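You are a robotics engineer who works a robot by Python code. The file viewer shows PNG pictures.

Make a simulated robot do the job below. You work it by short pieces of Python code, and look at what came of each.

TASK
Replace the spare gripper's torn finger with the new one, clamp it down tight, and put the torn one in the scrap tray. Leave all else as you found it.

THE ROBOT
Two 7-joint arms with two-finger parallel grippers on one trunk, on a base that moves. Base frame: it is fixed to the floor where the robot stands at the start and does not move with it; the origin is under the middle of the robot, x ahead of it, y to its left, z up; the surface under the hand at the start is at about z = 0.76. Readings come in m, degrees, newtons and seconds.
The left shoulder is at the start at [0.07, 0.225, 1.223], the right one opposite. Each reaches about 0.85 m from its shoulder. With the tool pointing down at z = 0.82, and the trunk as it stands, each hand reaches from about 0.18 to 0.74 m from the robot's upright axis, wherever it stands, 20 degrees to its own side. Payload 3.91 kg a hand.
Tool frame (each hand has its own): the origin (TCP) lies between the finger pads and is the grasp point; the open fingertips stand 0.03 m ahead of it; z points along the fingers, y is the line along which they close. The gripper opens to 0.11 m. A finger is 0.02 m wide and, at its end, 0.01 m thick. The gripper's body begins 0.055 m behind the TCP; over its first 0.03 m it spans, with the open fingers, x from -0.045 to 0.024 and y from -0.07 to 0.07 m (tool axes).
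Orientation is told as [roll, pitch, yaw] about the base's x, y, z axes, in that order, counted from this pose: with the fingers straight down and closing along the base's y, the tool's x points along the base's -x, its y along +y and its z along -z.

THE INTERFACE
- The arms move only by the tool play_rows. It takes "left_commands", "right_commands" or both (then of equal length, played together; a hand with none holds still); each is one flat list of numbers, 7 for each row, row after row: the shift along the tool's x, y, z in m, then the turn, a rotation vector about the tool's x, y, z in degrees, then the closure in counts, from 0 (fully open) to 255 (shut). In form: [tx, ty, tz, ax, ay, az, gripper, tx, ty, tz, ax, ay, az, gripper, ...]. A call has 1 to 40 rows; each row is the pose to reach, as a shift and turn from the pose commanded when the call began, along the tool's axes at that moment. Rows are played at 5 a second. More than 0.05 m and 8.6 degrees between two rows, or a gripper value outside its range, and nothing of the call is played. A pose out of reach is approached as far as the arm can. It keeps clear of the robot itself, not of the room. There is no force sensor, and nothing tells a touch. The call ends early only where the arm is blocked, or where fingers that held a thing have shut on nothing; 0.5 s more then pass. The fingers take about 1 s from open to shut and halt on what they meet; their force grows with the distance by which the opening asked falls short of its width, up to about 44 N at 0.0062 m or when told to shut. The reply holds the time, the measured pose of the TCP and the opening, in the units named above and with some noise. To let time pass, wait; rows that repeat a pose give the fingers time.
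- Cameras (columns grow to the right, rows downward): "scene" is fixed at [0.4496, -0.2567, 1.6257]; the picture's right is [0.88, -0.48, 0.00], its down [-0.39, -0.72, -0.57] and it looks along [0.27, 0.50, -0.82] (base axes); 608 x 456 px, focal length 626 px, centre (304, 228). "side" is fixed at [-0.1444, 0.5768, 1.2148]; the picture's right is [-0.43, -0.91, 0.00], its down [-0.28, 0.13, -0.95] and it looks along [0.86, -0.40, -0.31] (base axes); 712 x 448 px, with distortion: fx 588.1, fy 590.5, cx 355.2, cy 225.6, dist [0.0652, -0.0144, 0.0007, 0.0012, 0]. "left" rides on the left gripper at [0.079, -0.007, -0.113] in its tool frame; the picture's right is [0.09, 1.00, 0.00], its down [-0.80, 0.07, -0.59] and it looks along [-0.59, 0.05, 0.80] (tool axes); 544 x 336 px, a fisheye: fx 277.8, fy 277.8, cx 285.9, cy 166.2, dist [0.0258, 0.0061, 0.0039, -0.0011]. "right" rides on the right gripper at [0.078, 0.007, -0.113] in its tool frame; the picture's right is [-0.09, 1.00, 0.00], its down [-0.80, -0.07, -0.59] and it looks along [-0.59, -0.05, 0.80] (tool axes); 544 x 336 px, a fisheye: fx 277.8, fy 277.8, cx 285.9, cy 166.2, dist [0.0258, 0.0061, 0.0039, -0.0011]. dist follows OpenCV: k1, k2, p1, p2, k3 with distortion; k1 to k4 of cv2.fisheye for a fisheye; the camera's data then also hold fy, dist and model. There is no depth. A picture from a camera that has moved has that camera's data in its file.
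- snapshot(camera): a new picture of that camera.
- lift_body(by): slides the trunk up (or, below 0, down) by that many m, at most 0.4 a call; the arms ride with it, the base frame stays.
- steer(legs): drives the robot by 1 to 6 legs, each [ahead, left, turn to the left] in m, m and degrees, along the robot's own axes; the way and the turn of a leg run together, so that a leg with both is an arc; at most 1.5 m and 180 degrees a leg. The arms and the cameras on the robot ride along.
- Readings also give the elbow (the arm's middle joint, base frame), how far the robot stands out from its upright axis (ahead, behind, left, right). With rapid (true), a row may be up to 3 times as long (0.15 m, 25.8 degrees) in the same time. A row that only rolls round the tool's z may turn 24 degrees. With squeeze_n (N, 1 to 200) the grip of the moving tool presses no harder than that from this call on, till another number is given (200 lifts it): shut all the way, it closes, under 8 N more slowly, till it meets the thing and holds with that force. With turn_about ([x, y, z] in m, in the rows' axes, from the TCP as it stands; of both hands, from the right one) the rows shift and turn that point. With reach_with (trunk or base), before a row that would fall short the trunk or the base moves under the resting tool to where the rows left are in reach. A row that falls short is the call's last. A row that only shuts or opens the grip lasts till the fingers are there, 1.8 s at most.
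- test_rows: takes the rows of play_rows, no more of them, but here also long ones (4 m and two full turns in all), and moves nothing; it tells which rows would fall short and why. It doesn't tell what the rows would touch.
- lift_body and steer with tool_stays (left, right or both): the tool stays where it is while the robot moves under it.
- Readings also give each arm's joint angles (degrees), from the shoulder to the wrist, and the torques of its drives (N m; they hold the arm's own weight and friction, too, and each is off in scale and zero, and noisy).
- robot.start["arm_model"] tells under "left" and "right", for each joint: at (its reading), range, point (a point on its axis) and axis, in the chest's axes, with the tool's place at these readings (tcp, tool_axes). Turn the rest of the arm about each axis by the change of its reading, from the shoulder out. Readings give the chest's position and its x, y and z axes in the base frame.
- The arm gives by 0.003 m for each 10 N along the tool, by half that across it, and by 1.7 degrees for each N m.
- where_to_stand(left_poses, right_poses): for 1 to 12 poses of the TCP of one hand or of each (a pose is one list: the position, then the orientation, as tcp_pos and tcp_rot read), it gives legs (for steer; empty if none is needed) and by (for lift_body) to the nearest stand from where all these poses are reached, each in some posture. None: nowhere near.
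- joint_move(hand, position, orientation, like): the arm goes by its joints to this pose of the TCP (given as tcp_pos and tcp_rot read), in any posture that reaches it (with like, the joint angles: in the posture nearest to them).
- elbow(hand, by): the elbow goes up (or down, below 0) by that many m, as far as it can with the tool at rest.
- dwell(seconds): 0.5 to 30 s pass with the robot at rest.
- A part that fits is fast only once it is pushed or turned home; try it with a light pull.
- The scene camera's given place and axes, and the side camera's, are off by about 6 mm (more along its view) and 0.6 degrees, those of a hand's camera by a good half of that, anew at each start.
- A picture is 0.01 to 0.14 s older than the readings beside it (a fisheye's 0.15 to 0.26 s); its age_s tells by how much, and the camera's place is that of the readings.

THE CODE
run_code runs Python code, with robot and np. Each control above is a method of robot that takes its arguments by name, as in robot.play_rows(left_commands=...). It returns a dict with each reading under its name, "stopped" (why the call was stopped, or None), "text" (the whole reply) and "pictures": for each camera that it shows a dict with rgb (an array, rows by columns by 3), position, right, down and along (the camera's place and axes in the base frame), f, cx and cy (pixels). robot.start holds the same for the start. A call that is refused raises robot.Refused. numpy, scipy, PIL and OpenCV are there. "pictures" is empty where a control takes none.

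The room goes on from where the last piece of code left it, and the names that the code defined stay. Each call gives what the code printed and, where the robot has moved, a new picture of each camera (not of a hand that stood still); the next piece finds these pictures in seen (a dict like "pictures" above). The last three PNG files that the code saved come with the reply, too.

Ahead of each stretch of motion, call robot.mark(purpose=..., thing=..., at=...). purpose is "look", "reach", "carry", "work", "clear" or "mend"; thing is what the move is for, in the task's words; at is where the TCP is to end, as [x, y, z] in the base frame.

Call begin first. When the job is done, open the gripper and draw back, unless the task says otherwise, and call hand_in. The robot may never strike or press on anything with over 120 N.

Request:
begin()

```text
The code runs in /workdir/runs/start0.
t: 0.0
left_tcp_pos: [0.4134, 0.4787, 1.0634]
left_tcp_rot: [0.0, 0.0, 0.1]
left_gripper_width: 0.11
left_joint angles: [-13.7, 115.6, 12.2, 98.9, -83.0, 23.9, 106.2]
left_joint torques: [9.67, 12.26, 8.19, -2.43, -0.07, 0.18, 0.06]
left_elbow: [0.1206, 0.4951, 1.3437]
right_tcp_pos: [0.4434, 0.0129, 1.1173]
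right_tcp_rot: [0.0, 0.0, 0.0]
right_gripper_width: 0.1101
right_joint angles: [146.5, 2.8, -127.9, 99.8, -45.9, 50.1, -172.2]
right_joint torques: [12.65, 5.08, 4.79, -7.23, -0.17, -0.07, -0.06]
right_elbow: [0.2461, -0.2237, 1.4686]
trunk travel left (down, up): [-0.718, 0.222]
robot x, y, heading: [-0.0012, 0.0007, 0.1]
stands out: [0.489, 0.265, 0.569, 0.291]
chest position: [0.0036, 0.0028, 1.2232]
chest axes: [[1.0, 0.0, -0.0035], [0.0, 1.0, -0.0022], [0.0035, 0.0022, 1.0]]
at 0 s; pictures: scene, right, left, side
```

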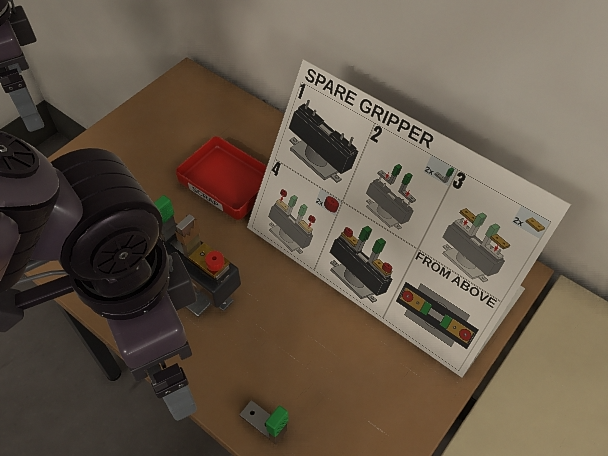

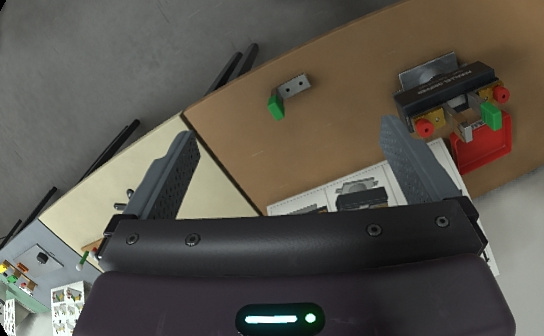

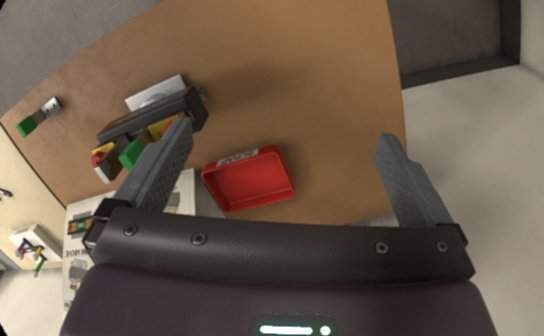

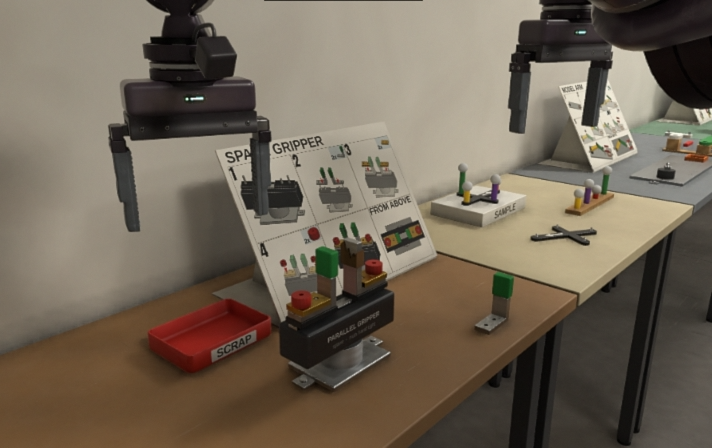

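```python
from PIL import Image
import cv2, os
print(robot.start.keys())
P=robot.start['pictures']
for k,v in P.items():
    print(k,{a:(b if a!='rgb' else b.shape) for a,b in v.items()})
def crop(rgb,box,s,name):
    im=Image.fromarray(rgb).crop(box)
    im=im.resize((int(im.width*s),int(im.height*s)),Image.BICUBIC); im.save(name); return im
crop(P['scene']['rgb'],(240,50,580,390),3.5,'a.png')
crop(P['side']['rgb'],(260,210,420,400),6,'b.png')
crop(P['right']['rgb'],(380,40,530,180),7,'c.png')
print(robot.start['arm_model'])
```

```text
dict_keys(['stopped', 'text', 't', 'left_tcp_pos', 'left_tcp_rot', 'left_gripper_width', 'left_joint angles', 'left_joint torques', 'left_elbow', 'right_tcp_pos', 'right_tcp_rot', 'right_gripper_width', 'right_joint angles', 'right_joint torques', 'right_elbow', 'trunk travel left (down, up)', 'robot x, y, heading', 'stands out', 'chest position', 'chest axes', 'pictures', 'arm_model'])
scene {'position': array([ 0.4496, -0.2567,  1.6257]), 'right': array([ 0.8785, -0.4778,  0.    ]), 'down': array([-0.3922, -0.721 , -0.5713]), 'along': array([ 0.273 ,  0.5018, -0.8208]), 'f': 626.4, 'cx': 304.0, 'cy': 228.0, 'age_s': 0.125, 'rgb': (456, 608, 3)}
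right {'position': array([0.3638, 0.0193, 1.2297]), 'right': array([ 8.600e-02,  9.962e-01, -1.000e-04]), 'down': array([ 0.801 , -0.0691,  0.5947]), 'along': array([ 0.5925, -0.0512, -0.8039]), 'f': 277.8, 'cx': 285.9, 'cy': 166.2, 'fy': 277.8, 'dist': array([ 0.0258,  0.0061,  0.0039, -0.0011]), 'model': 'fisheye', 'age_s': 0.246, 'rgb': (336, 544, 3)}
left {'position': array([0.3356, 0.4711, 1.1763]), 'right': array([-9.000e-02,  9.959e-01,  1.000e-04]), 'down': array([0.8011, 0.0723, 0.594 ]), 'along': array([ 0.5917,  0.0535, -0.8044]), 'f': 277.8, 'cx': 285.9, 'cy': 166.2, 'fy': 277.8, 'dist': array([ 0.0258,  0.0061,  0.0039, -0.0011]), 'model': 'fisheye', 'age_s': 0.16, 'rgb': (336, 544, 3)}
side {'position': array([-0.1444,  0.5768,  1.2148]), 'right': array([-0.4251, -0.9051,  0.    ]), 'down': array([-0.2821,  0.1325, -0.9502]), 'along': array([ 0.86  , -0.4039, -0.3117]), 'f': 588.1, 'cx': 355.2, 'cy': 225.6, 'fy': 590.5, 'dist': array([ 0.0652, -0.0144,  0.0007,  0.0012,  0.    ]), 'model': 'radial', 'age_s': 0.123, 'rgb': (448, 712, 3)}
{'left': {'at': [-13.68, 115.56, 12.21, 98.88, -82.97, 23.91, 106.23], 'range': [[-66.0, 170.0], [-23.0, 147.0], [-147.0, 147.0], [2.0, 144.0], [-84.0, 84.0], [-115.0, 115.0], [-172.0, 172.0]], 'point': [[0.0658, 0.1524, 0.0008], [0.0658, 0.2224, 0.0009], [0.0748, 0.3035, 0.0388], [0.1158, 0.4909, 0.1265], [0.3966, 0.4431, 0.1042], [0.4055, 0.4725, 0.0358], [0.4058, 0.4727, -0.0192]], 'axis': [[0.0, -1.0, -0.0022], [0.9724, 0.0005, -0.2331], [-0.1006, -0.9013, -0.4214], [0.0001, 0.4236, -0.9059], [-0.253, -0.8764, -0.4098], [-0.9602, 0.2793, -0.0046], [-0.0058, -0.0034, 1.0]], 'slides': [False, False, False, False, False, False, False], 'tcp': [0.4066, 0.4732, -0.1542], 'tool_axes': [[-1.0, -0.0002, -0.0058], [-0.0002, 1.0,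 0.0034], [0.0058, 0.0034, -1.0]]}, 'right': {'at': [146.54, 2.78, -127.93, 99.8, -45.91, 50.1, -172.2], 'range': [[-66.0, 170.0], [-23.0, 147.0], [-147.0, 147.0], [2.0, 144.0], [-84.0, 84.0], [-115.0, 115.0], [-172.0, 172.0]], 'point': [[0.0658, -0.1576, 0.0001], [0.0658, -0.2276, -0.0001], [0.1151, -0.2322, 0.0751], [0.2408, -0.227, 0.2444], [0.3771, -0.0014, 0.1341], [0.4344, 0.0066, 0.0864], [0.4347, 0.0068, 0.0314]], 'axis': [[0.0, -1.0, -0.0022], [0.8362, 0.0012, -0.5484], [0.5478, -0.0503, 0.8351], [-0.6432, 0.6129, 0.4589], [0.6309, 0.0847, 0.7713], [-0.136, 0.9907, 0.0025], [0.0061, 0.0033, -1.0]], 'slides': [False, False, False, False, False, False, False], 'tcp': [0.4355, 0.0072, -0.1036], 'tool_axes': [[-1.0, -0.0003, -0.0061], [-0.0003, 1.0, 0.0033], [0.0061, 0.0033, -1.0]]}}
at 0 s; pictures: a.png, b.png, c.png
```

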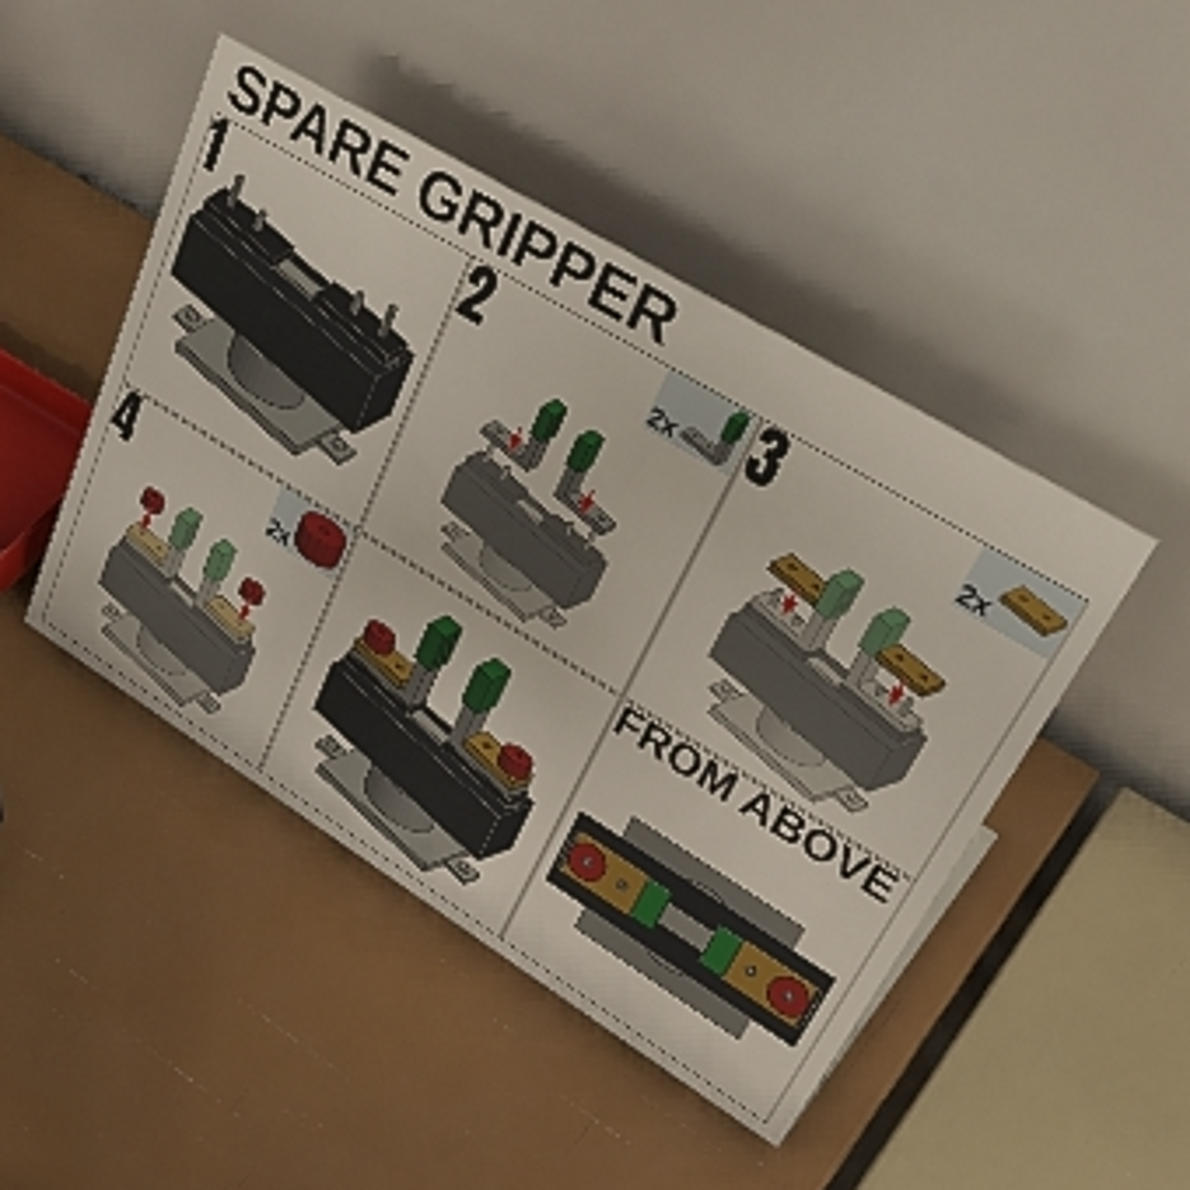

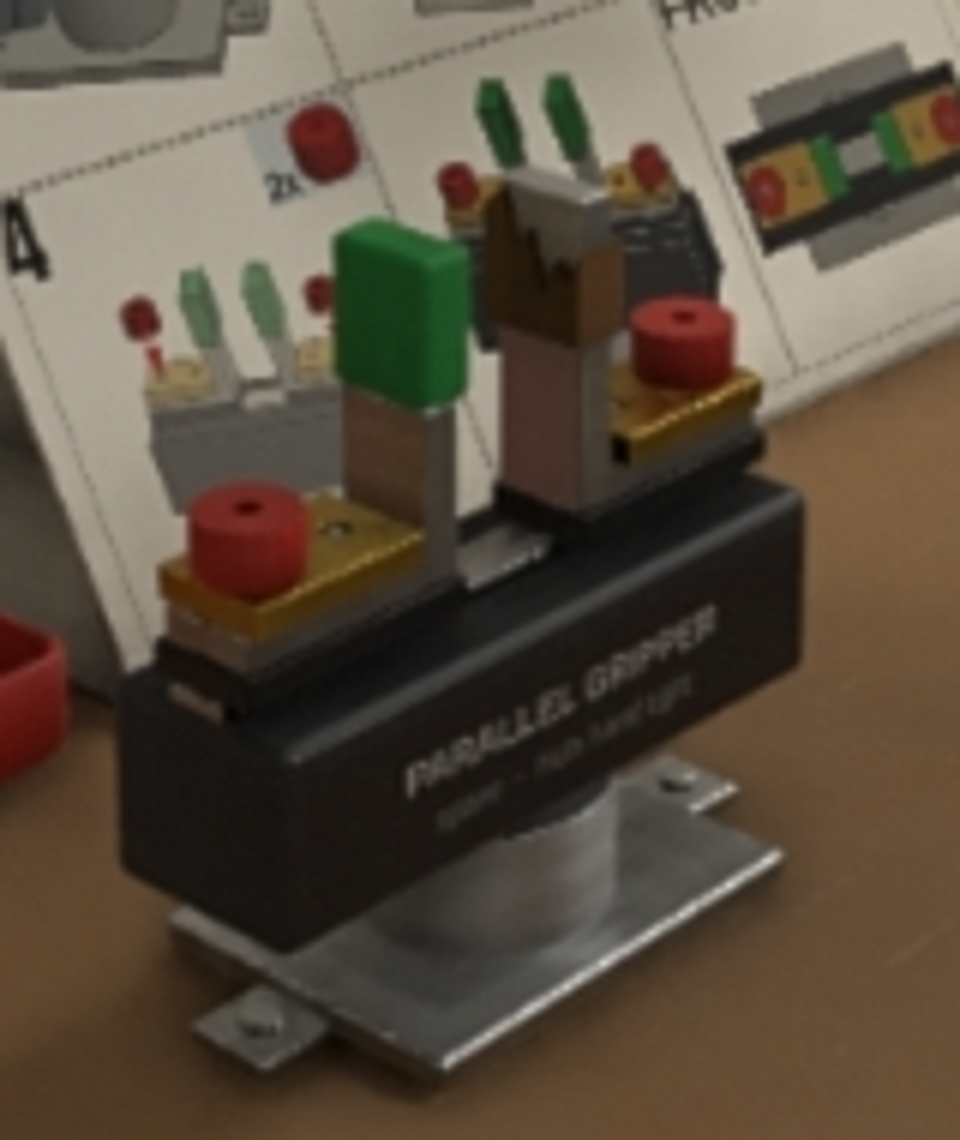

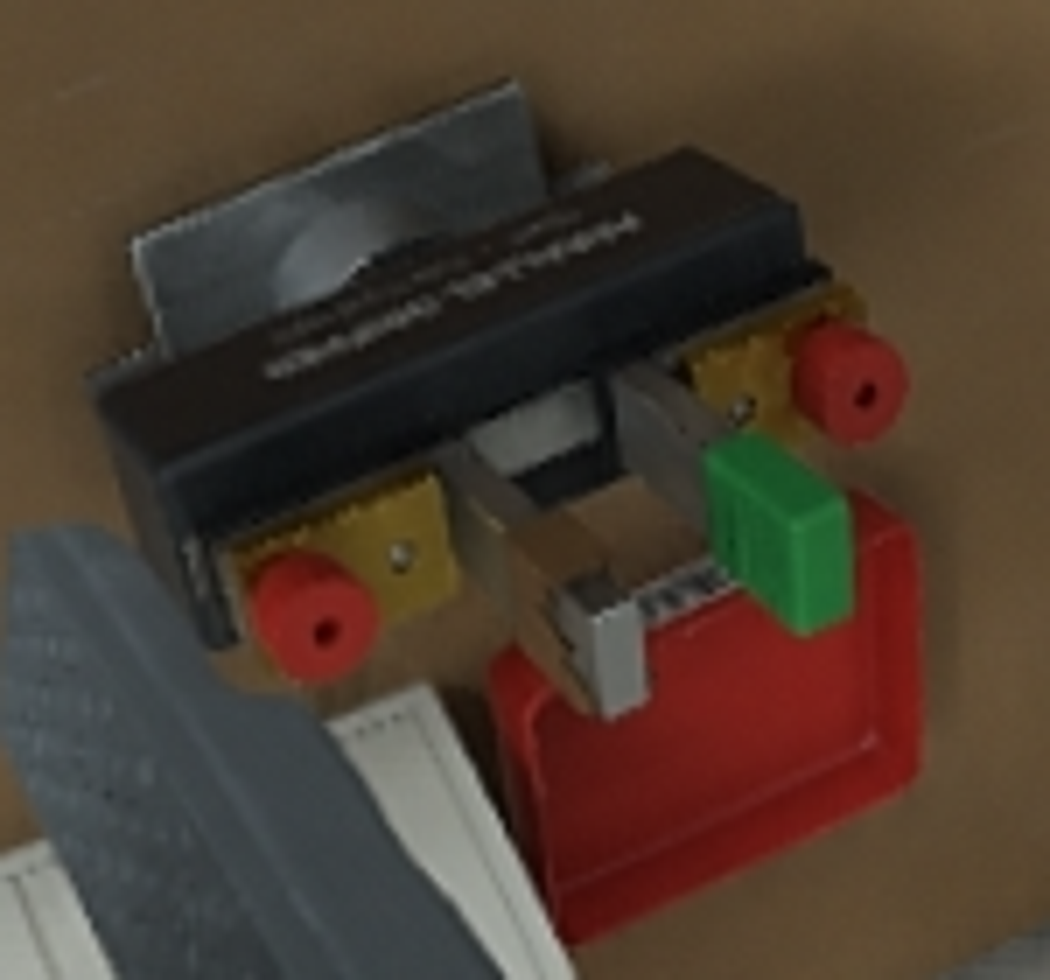

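```python
from scipy.spatial.transform import Rotation as Rot
from scipy.optimize import least_squares
def avg(cam,n=8):
    ps=[robot.snapshot(camera=cam)['pictures'][cam] for i in range(n)]
    p=dict(ps[-1]); p['rgb']=np.clip(np.mean([q['rgb'].astype(float) for q in ps],0),0,255).astype(np.uint8)
    for k in ['position','right','down','along']:
        p[k]=np.mean([q[k] for q in ps],0)
    return p
def Rc(p):
    M=np.array([p['right'],p['down'],p['along']]).T
    u,s,vt=np.linalg.svd(M); return u@vt
def proj(p,X):
    X=np.atleast_2d(np.array(X,float)); c=(X-p['position'])@Rc(p)
    fx=p['f']; fy=p.get('fy',fx); m=p.get('model')
    if m=='fisheye':
        r=np.hypot(c[:,0],c[:,1]); th=np.arctan2(r,c[:,2]); k=p['dist']
        td=th*(1+k[0]*th**2+k[1]*th**4+k[2]*th**6+k[3]*th**8)
        x=c[:,0]/np.maximum(r,1e-12)*td; y=c[:,1]/np.maximum(r,1e-12)*td
    else:
        x=c[:,0]/c[:,2]; y=c[:,1]/c[:,2]
        if m=='radial':
            k1,k2,p1,p2,k3=p['dist']; r2=x*x+y*y; g=1+k1*r2+k2*r2**2+k3*r2**3
            x,y=x*g+2*p1*x*y+p2*(r2+2*x*x), y*g+p1*(r2+2*y*y)+2*p2*x*y
    return np.c_[fx*x+p['cx'],fy*y+p['cy']]
def ray(p,uv):
    fx=p['f']; fy=p.get('fy',fx); m=p.get('model')
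    x=(uv[0]-p['cx'])/fx; y=(uv[1]-p['cy'])/fy
    if m=='fisheye':
        td=np.hypot(x,y); th=td; k=p['dist']
        for i in range(20): th=td/(1+k[0]*th**2+k[1]*th**4+k[2]*th**6+k[3]*th**8)
        d=np.array([x/td*np.sin(th),y/td*np.sin(th),np.cos(th)])
    else:
        if m=='radial':
            K=np.array([[fx,0,p['cx']],[0,fy,p['cy']],[0,0,1]])
            x,y=cv2.undistortPoints(np.array([[uv]],float),K,np.array(p['dist']))[0,0]
        d=np.array([x,y,1.]); d/=np.linalg.norm(d)
    return Rc(p)@d
def onz(p,uv,z):
    d=ray(p,uv); return p['position']+d*(z-p['position'][2])/d[2]
def tri(obs):
    A=np.zeros((3,3)); b=np.zeros(3)
    for p,uv in obs:
        d=ray(p,uv); M=np.eye(3)-np.outer(d,d); A+=M; b+=M@p['position']
    X=np.linalg.solve(A,b)
    return X,[np.round(proj(p,X)[0]-uv,1) for p,uv in obs]
r=robot.snapshot(camera='scene'); print(r['text'])
A0={c:avg(c) for c in ['scene','side','right','left']}
print(robot.snapshot(camera='scene')['text'])
def view(p,box,s,name,gain=1.0,grid=10):
    im=Image.fromarray(np.clip(p['rgb']*float(gain),0,255).astype(np.uint8)).crop(box)
    im=im.resize((int(im.width*s),int(im.height*s)),Image.LANCZOS)
    a=np.array(im).copy()
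    if grid:
        for u in range((box[0]//grid+1)*grid,box[2],grid):
            x=int((u-box[0]+0.5)*s); cv2.line(a,(x,0),(x,8),(255,255,0),1); cv2.putText(a,str(u),(x-12,20),0,0.4,(255,255,0),1)
        for v in range((box[1]//grid+1)*grid,box[3],grid):
            y=int((v-box[1]+0.5)*s); cv2.line(a,(0,y),(8,y),(255,255,0),1); cv2.putText(a,str(v),(10,y+4),0,0.4,(255,255,0),1)
    Image.fromarray(a).save(name); return a
view(A0['scene'],(140,180,260,330),8,'a.png',1.5)
view(A0['side'],(270,225,410,400),7,'b.png',1.5)
view(A0['left'],(80,60,220,200),7,'c.png',1.2)
```

```text
taken
taken
at 0 s; pictures: a.png, b.png, c.png
```

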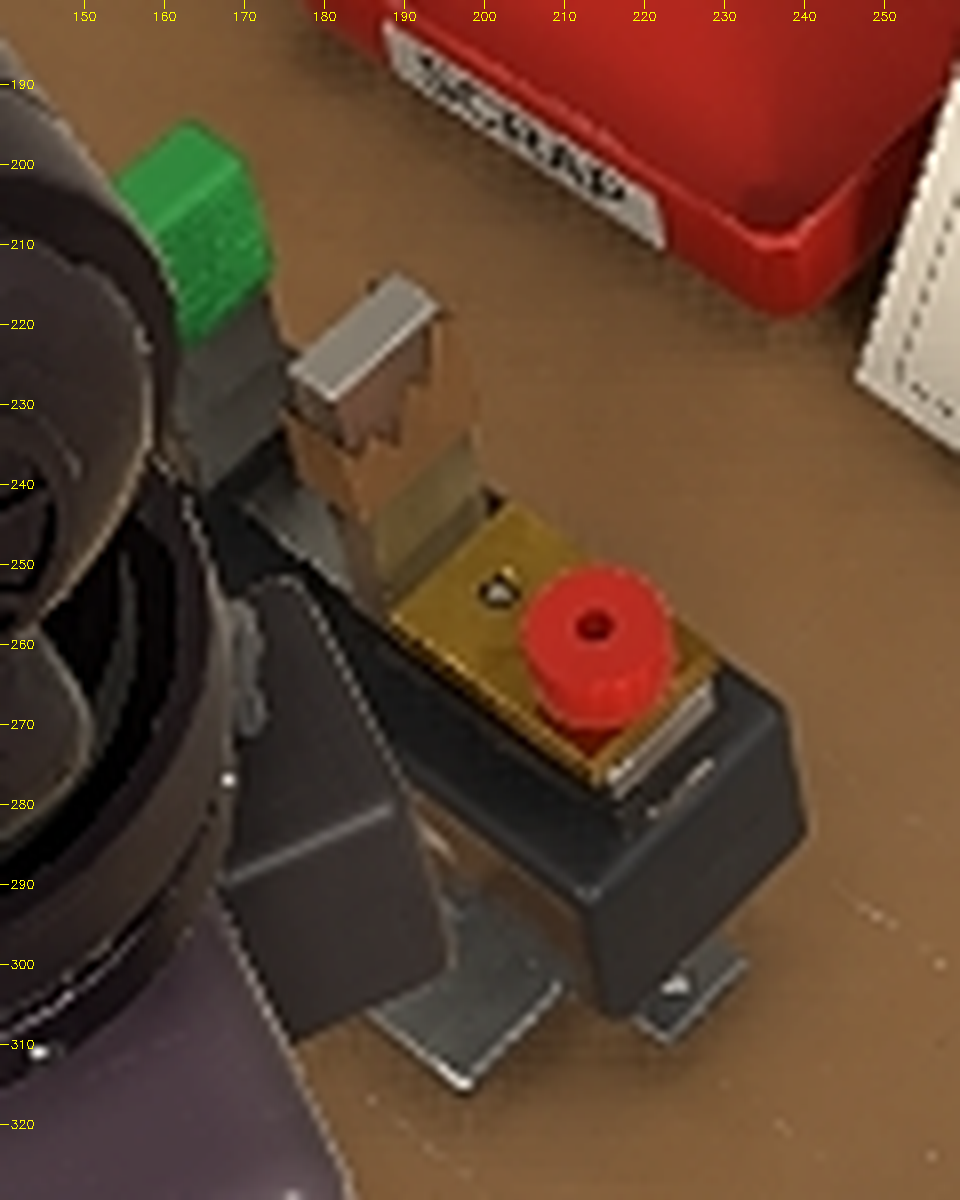

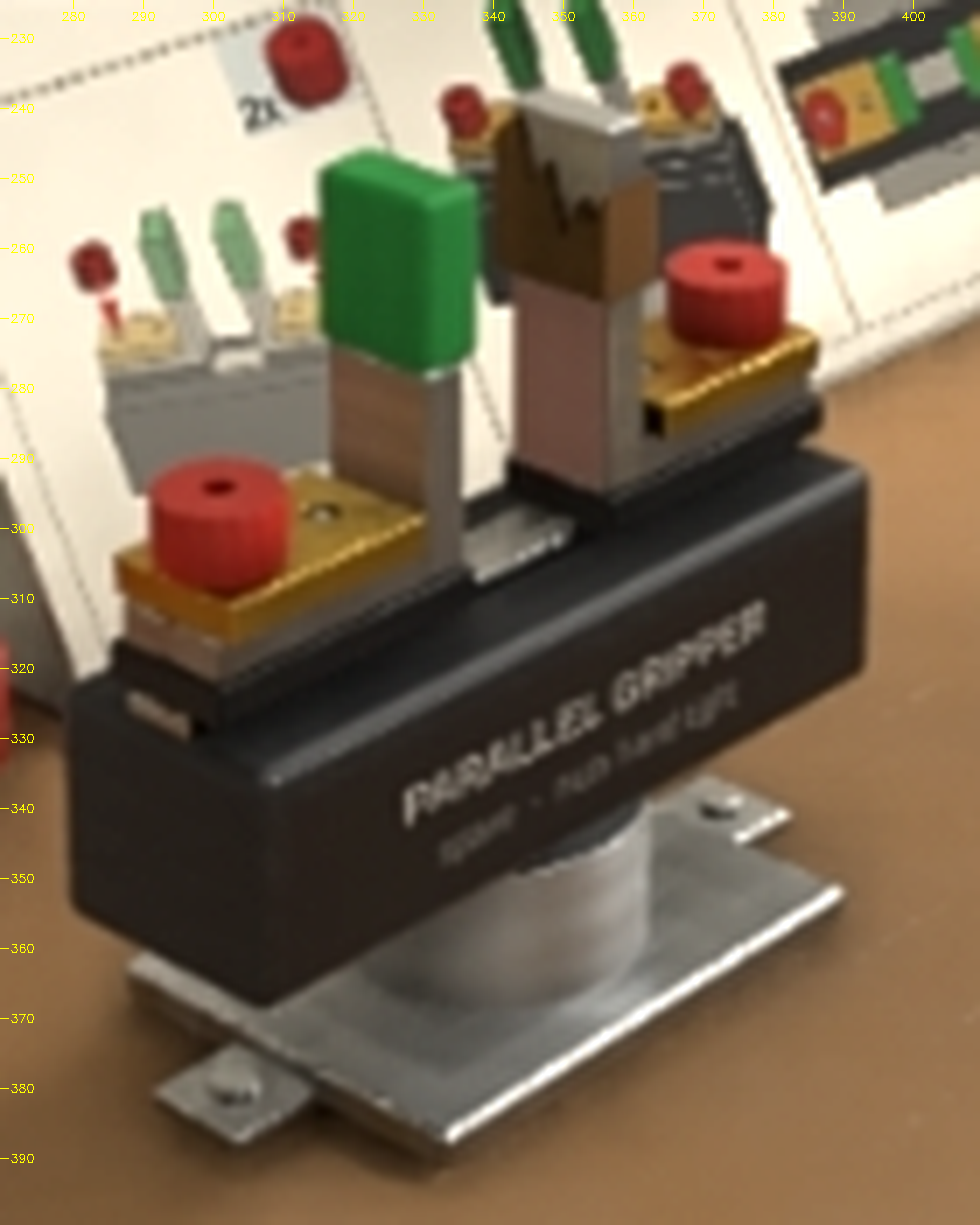

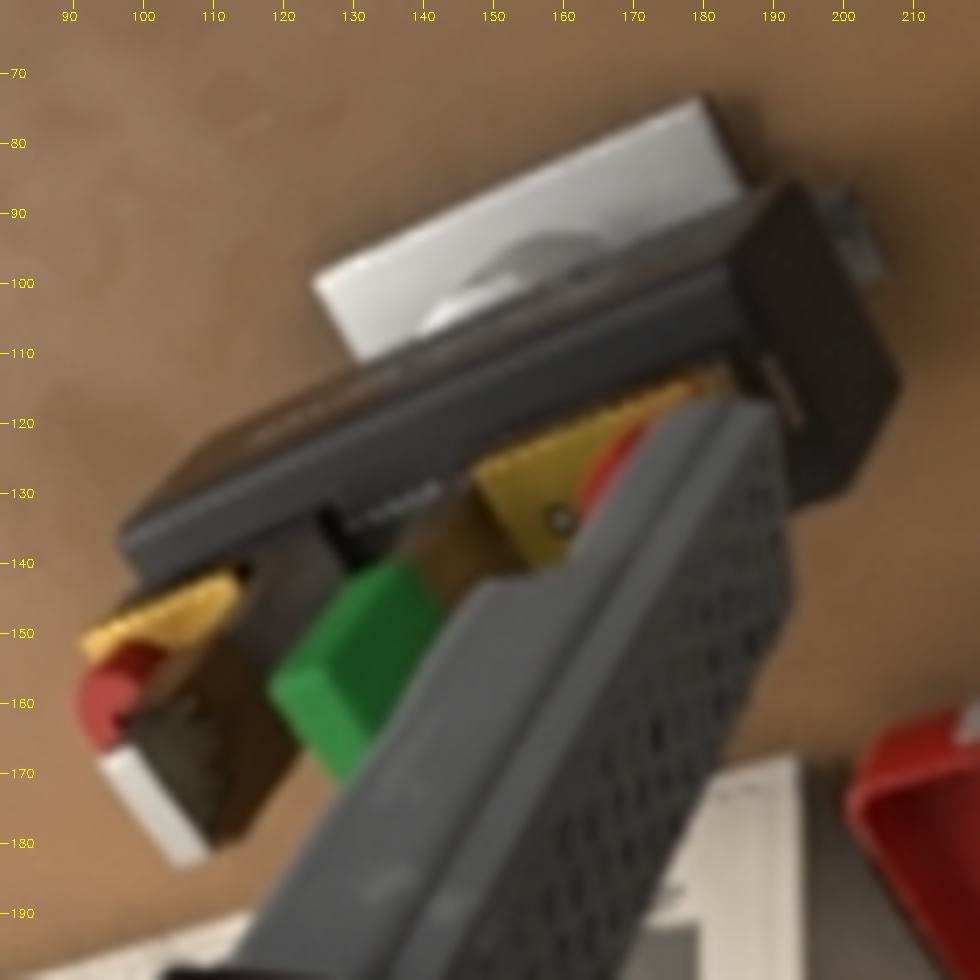

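```python
view(A0['right'],(385,45,520,155),8,'a.png',1.6)
a=view(A0['right'],(260,65,320,125),10,'t.png',1.6)
b=view(A0['scene'],(235,390,295,450),10,'t.png',1.6)
c=view(A0['side'],(465,265,525,340),8,'t.png',1.6)
Image.fromarray(np.hstack([a,b,c])).save('b.png')
view(A0['scene'],(325,215,490,360),7,'c.png',1.5)
```

```text
at 0 s; pictures: t.png, b.png, c.png
```

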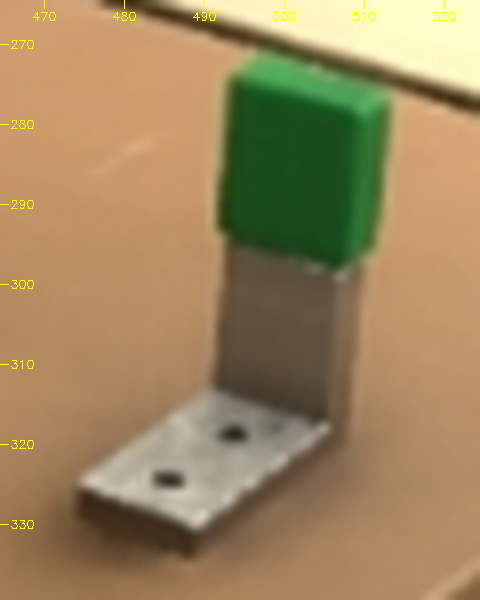

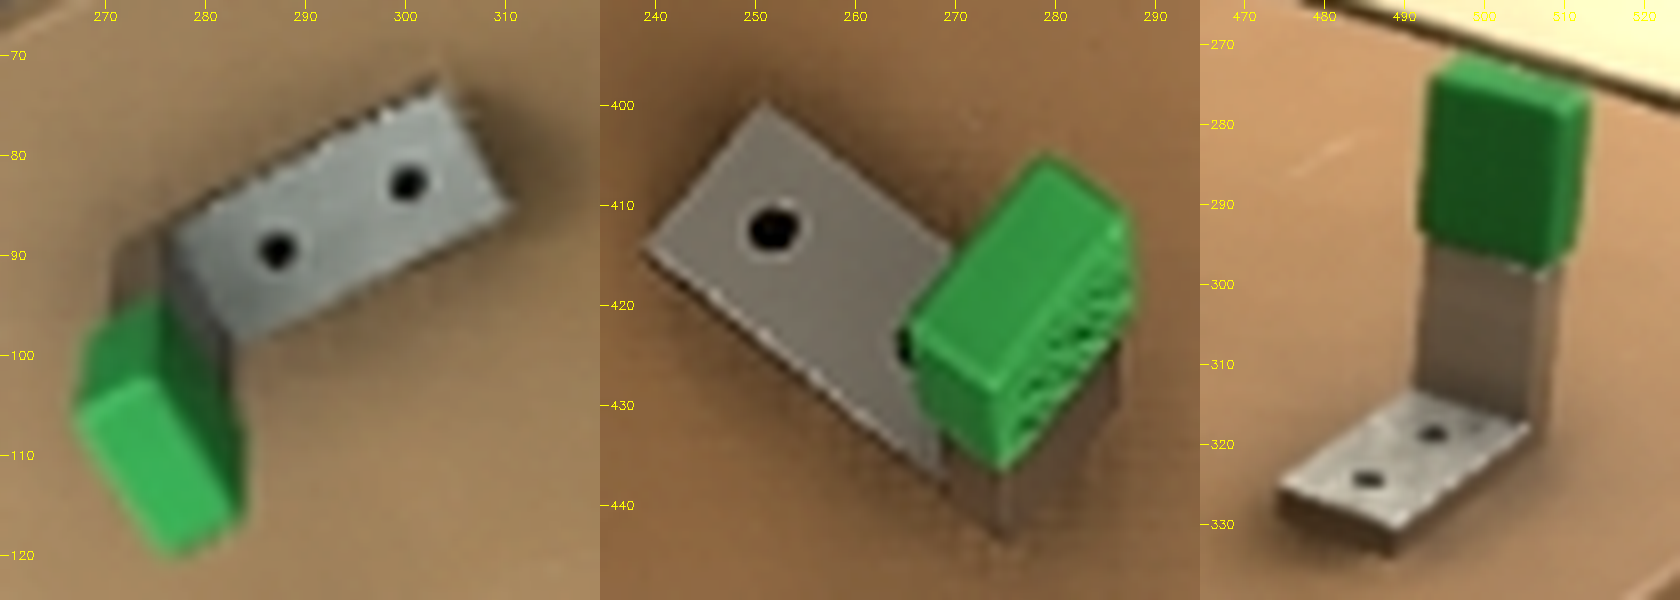

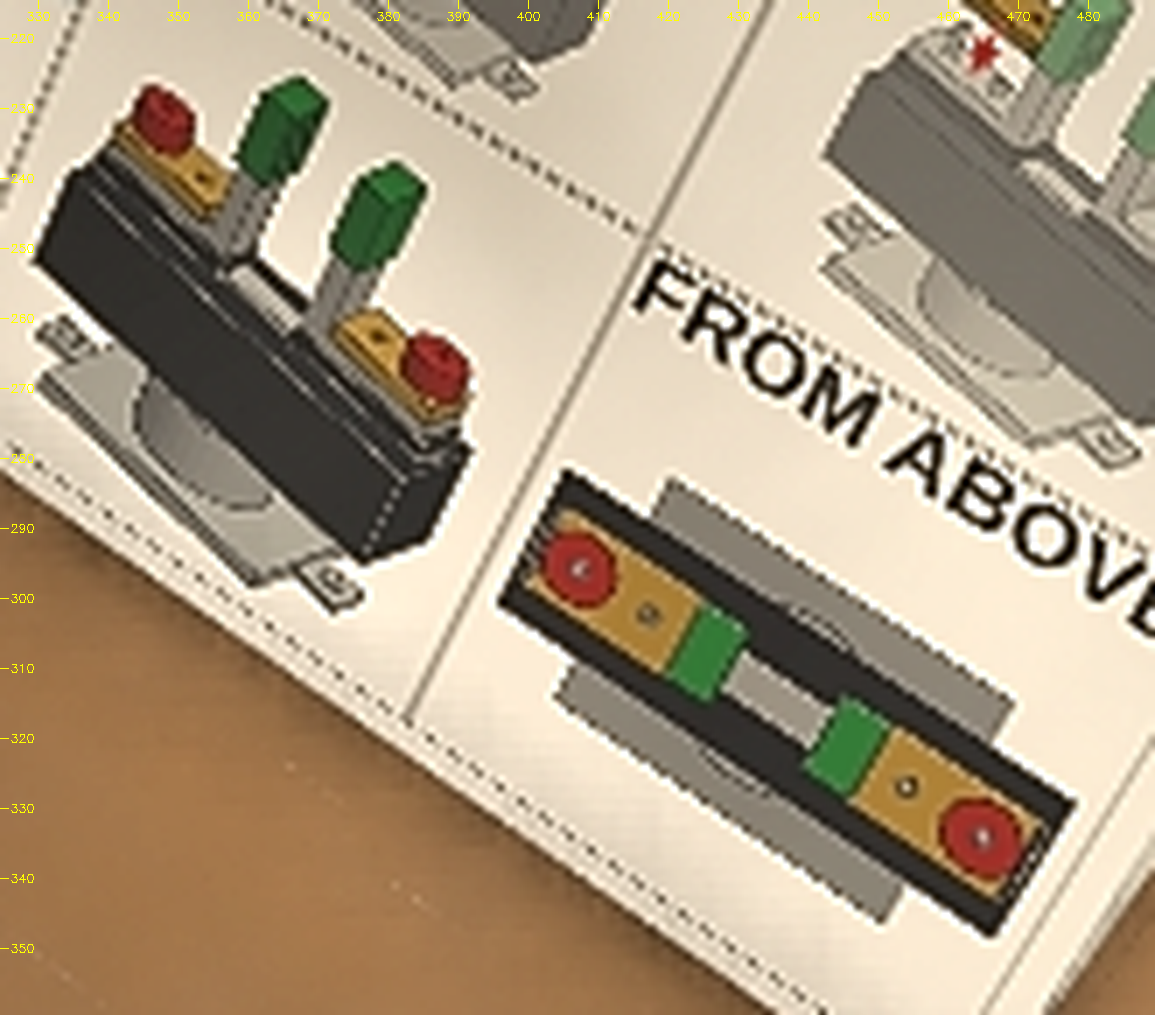

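View /workdir/runs/start0/a.png

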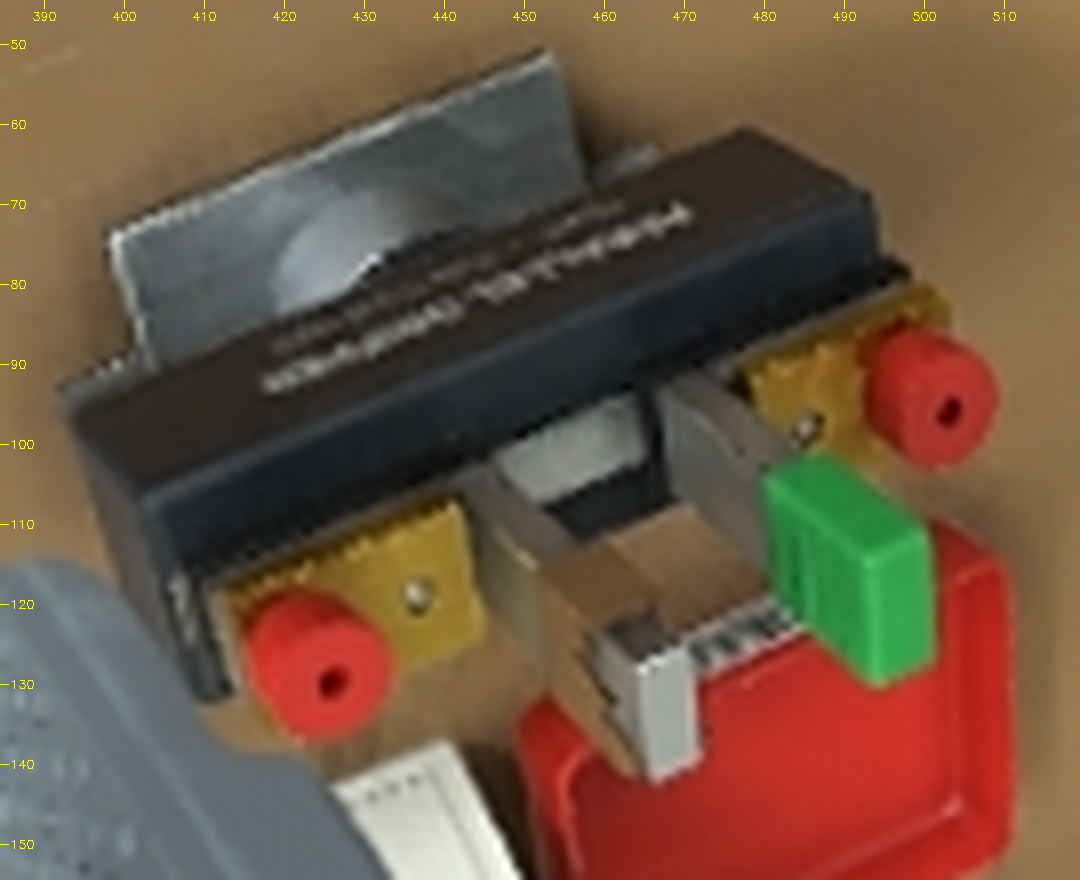

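```python
def px(box,s,x,y): return np.array([box[0]+x/s-0.5,box[1]+y/s-0.5])
sc=lambda x,y:px((140,180),8,x,y); sd=lambda x,y:px((270,225),7,x,y); rt=lambda x,y:px((385,45),8,x,y); lf=lambda x,y:px((80,60),7,x,y)
sc2=lambda x,y:px((235,390),10,x-600,y); sd2=lambda x,y:px((465,265),8,x,y); rt2=lambda x,y:px((260,65),10,x,y)
OBS={
'nutT':{'scene':sc(595,625),'side':sd(729,264),'right':rt(333,682)},
'nutG':{'side':sd(219,487),'right':rt(950,410)},
'pinT':{'scene':sc(498,592),'right':rt(418,597)},
'pinG':{'side':sd(322,511),'right':rt(808,429),'left':lf(562,520)},
'tornTop':{'scene':sc(364,340),'side':sd(575,111),'right':rt(670,714),'left':lf(155,807)},
'greenTop':{'side':sd(398,175),'right':rt(897,606)},
'baseT':{'scene':sc(463,1085),'side':sd(842,890),'right':rt(113,238),'left':lf(316,285)},
'baseG':{'side':sd(450,1137),'right':rt(549,52),'left':lf(702,96)},
'newOut':{'right':rt2(408,184),'scene':sc2(773,230),'side':sd2(168,480)},
'newIn':{'right':rt2(278,250),'side':sd2(233,433)},
'newTop':{'right':rt2(160,468),'scene':sc2(1020,272),'side':sd2(310,83)},
'newC1':{'right':rt2(441,88),'scene':sc2(643,248),'side':sd2(197,526)},
'newC2':{'right':rt2(515,208),'scene':sc2(765,100),'side':sd2(78,484)},
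}
for k,o in OBS.items():
    X,e=tri([(A0[c],uv) for c,uv in o.items()]); print(k,X.round(4),e)
def adj(p,d):
    q=dict(p); R=Rot.from_rotvec(d[3:6]).as_matrix()@Rc(p)
    q['position']=p['position']+d[:3]; q['right'],q['down'],q['along']=R.T; return q
cams=['scene','side','right','left']; keys=list(OBS)
X0=np.array([tri([(A0[c],uv) for c,uv in OBS[k].items()])[0] for k in keys])
def res(v):
    r=[]; C={c:adj(A0[c],v[6*i:6*i+6]) for i,c in enumerate(cams)}
    for i,c in enumerate(cams):
        s=1 if i<2 else 0.55
        r+=list(v[6*i:6*i+3]/(0.004*s))+list(v[6*i+3:6*i+6]/np.radians(0.4*s))
    X=v[24:].reshape(-1,3)
    for j,k in enumerate(keys):
        for c,uv in OBS[k].items(): r+=list((proj(C[c],X[j])[0]-uv)/0.35)
    return np.array(r)
s=least_squares(res,np.r_[np.zeros(24),X0.ravel()])
print(s.cost, s.x[:24].reshape(4,6).round(4))
PT={k:s.x[24:].reshape(-1,3)[j] for j,k in enumerate(keys)}
for k in keys: print(k,PT[k].round(4))
CD={c:s.x[6*i:6*i+6] for i,c in enumerate(cams)}
d=PT['nutG']-PT['nutT']; print(np.linalg.norm(d),np.degrees(np.arctan2(d[1],d[0])))
d=PT['newOut']-PT['newIn']; print(np.linalg.norm(d),np.degrees(np.arctan2(d[1],d[0])))
print(np.linalg.norm(PT['newC1']-PT['newC2']))
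```

```text
nutT [0.5625 0.2106 0.8948] [array([ 0.2, -3.3]), array([2.8, 2.1]), array([-0.1,  0.5])]
nutG [0.5076 0.3454 0.8948] [array([1.5, 1.7]), array([1.2, 1.4])]
pinT [0.5499 0.2301 0.8829] [array([-0.5, -1.3]), array([-1.2, -0.4])]
pinG [0.5175 0.3218 0.8804] [array([1.3, 2.1]), array([1.2, 0.7]), array([-0.4,  1.1])]
tornTop [0.5449 0.2545 0.9392] [array([ 0.1, -4.2]), array([2.6, 3.3]), array([-0.3,  0.4]), array([-1. ,  0.2])]
greenTop [0.5256 0.3015 0.9417] [array([1.7, 2.1]), array([1.6, 1.9])]
baseT [0.5181 0.2066 0.7706] [array([ 0.7, -3.3]), array([2.2, 2.6]), array([0. , 0.4]), array([-0.9, -0. ])]
baseG [0.4719 0.316  0.7706] [array([1.6, 2.6]), array([1.5, 0.7]), array([-0.8,  1.2])]
newOut [0.5254 0.0301 0.774 ] [array([0.1, 0.1]), array([ 1.1, -3.2]), array([2.8, 1.2])]
newIn [0.5368 0.0083 0.7754] [array([0.9, 0.9]), array([1.3, 0.5])]
newTop [ 0.5439 -0.0125  0.8435] [array([-0.2,  0.4]), array([ 0.7, -3.4]), array([2.5, 1.3])]
newC1 [0.5085 0.0365 0.7737] [array([-0.1,  0. ]), array([ 1. , -3.1]), array([2.6, 1.2])]
newC2 [0.5317 0.0476 0.7737] [array([-0.3,  0.4]), array([ 0.5, -3.1]), array([2.4, 1.4])]
9.084111102464412 [[-0.0002  0.0004  0.0043  0.0036 -0.003   0.0026]
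 [-0.0008 -0.0024 -0.0035  0.0005  0.0016  0.0003]
 [-0.0002  0.0011  0.0001  0.0029  0.0016 -0.0002]
 [ 0.0005 -0.0005 -0.0004 -0.0005  0.0009 -0.0016]]
nutT [0.5616 0.2133 0.8941]
nutG [0.5053 0.3458 0.8936]
pinT [0.5515 0.2365 0.8807]
pinG [0.5159 0.3218 0.8796]
tornTop [0.5435 0.2562 0.9397]
greenTop [0.5234 0.3019 0.9403]
baseT [0.5167 0.2086 0.7713]
baseG [0.4701 0.3163 0.7703]
newOut [0.5247 0.0329 0.7721]
newIn [0.5353 0.0093 0.7722]
newTop [ 0.5436 -0.0101  0.8412]
newC1 [0.5077 0.0393 0.7719]
newC2 [0.5311 0.0503 0.7719]
0.14398835640536747 113.02983711001797
0.025933101290600852 114.22491776802971
0.025924121224703032
at 0 s; pictures: none, as the robot has not moved
```

```python
C0={c:adj(A0[c],CD[c]) for c in cams}
view(A0['side'],(95,60,285,240),6,'a.png',1.8)
view(A0['side'],(495,10,625,140),8,'b.png',1.8)
view(A0['scene'],(280,90,380,190),10,'c.png',1.6)
L=np.array(robot.start['left_tcp_pos']); Rr=np.array(robot.start['right_tcp_pos'])
for nm,T in (('L',L),('R',Rr)):
  for sy in (1,-1):
    for dz in (-0.03,0,0.03,0.055):
        print(nm,sy,dz,proj(C0['side'],[T+[-0.01,sy*0.055,dz],T+[-0.01,sy*0.065,dz],T+[0.01,sy*0.055,dz],T+[0.01,sy*0.065,dz]]).round(1).tolist())
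```

```text
L 1 -0.03 [[141.4, 234.3], [129.7, 235.8], [139.0, 228.0], [127.6, 229.5]]
L 1 0 [[137.6, 202.7], [125.7, 204.0], [135.2, 197.3], [123.6, 198.5]]
L 1 0.03 [[133.6, 170.0], [121.4, 171.0], [131.3, 165.5], [119.4, 166.5]]
L 1 0.055 [[130.1, 141.8], [117.6, 142.6], [127.8, 138.1], [115.8, 138.9]]
L -1 -0.03 [[258.4, 218.9], [268.1, 217.6], [252.9, 213.5], [262.3, 212.3]]
L -1 0 [[256.8, 189.6], [266.7, 188.5], [251.2, 185.0], [260.9, 184.0]]
L -1 0.03 [[255.2, 159.4], [265.2, 158.5], [249.5, 155.6], [259.3, 154.8]]
L -1 0.055 [[253.7, 133.4], [263.9, 132.7], [248.0, 130.3], [258.0, 129.7]]
R 1 -0.03 [[525.4, 134.3], [518.9, 135.0], [514.8, 132.0], [508.4, 132.6]]
R 1 0 [[527.7, 109.9], [521.2, 110.4], [516.9, 108.1], [510.5, 108.6]]
R 1 0.03 [[530.2, 84.7], [523.6, 85.1], [519.2, 83.5], [512.7, 83.9]]
R 1 0.055 [[532.3, 63.2], [525.7, 63.4], [521.2, 62.5], [514.6, 62.7]]
R -1 -0.03 [[592.1, 128.0], [597.9, 127.4], [580.5, 125.9], [586.2, 125.4]]
R -1 0 [[595.3, 104.7], [601.1, 104.3], [583.5, 103.2], [589.2, 102.7]]
R -1 0.03 [[598.5, 80.8], [604.4, 80.5], [586.5, 79.8], [592.3, 79.5]]
R -1 0.055 [[601.3, 60.4], [607.3, 60.1], [589.1, 59.8], [594.9, 59.6]]
at 0 s; pictures: a.png, b.png, c.png
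```

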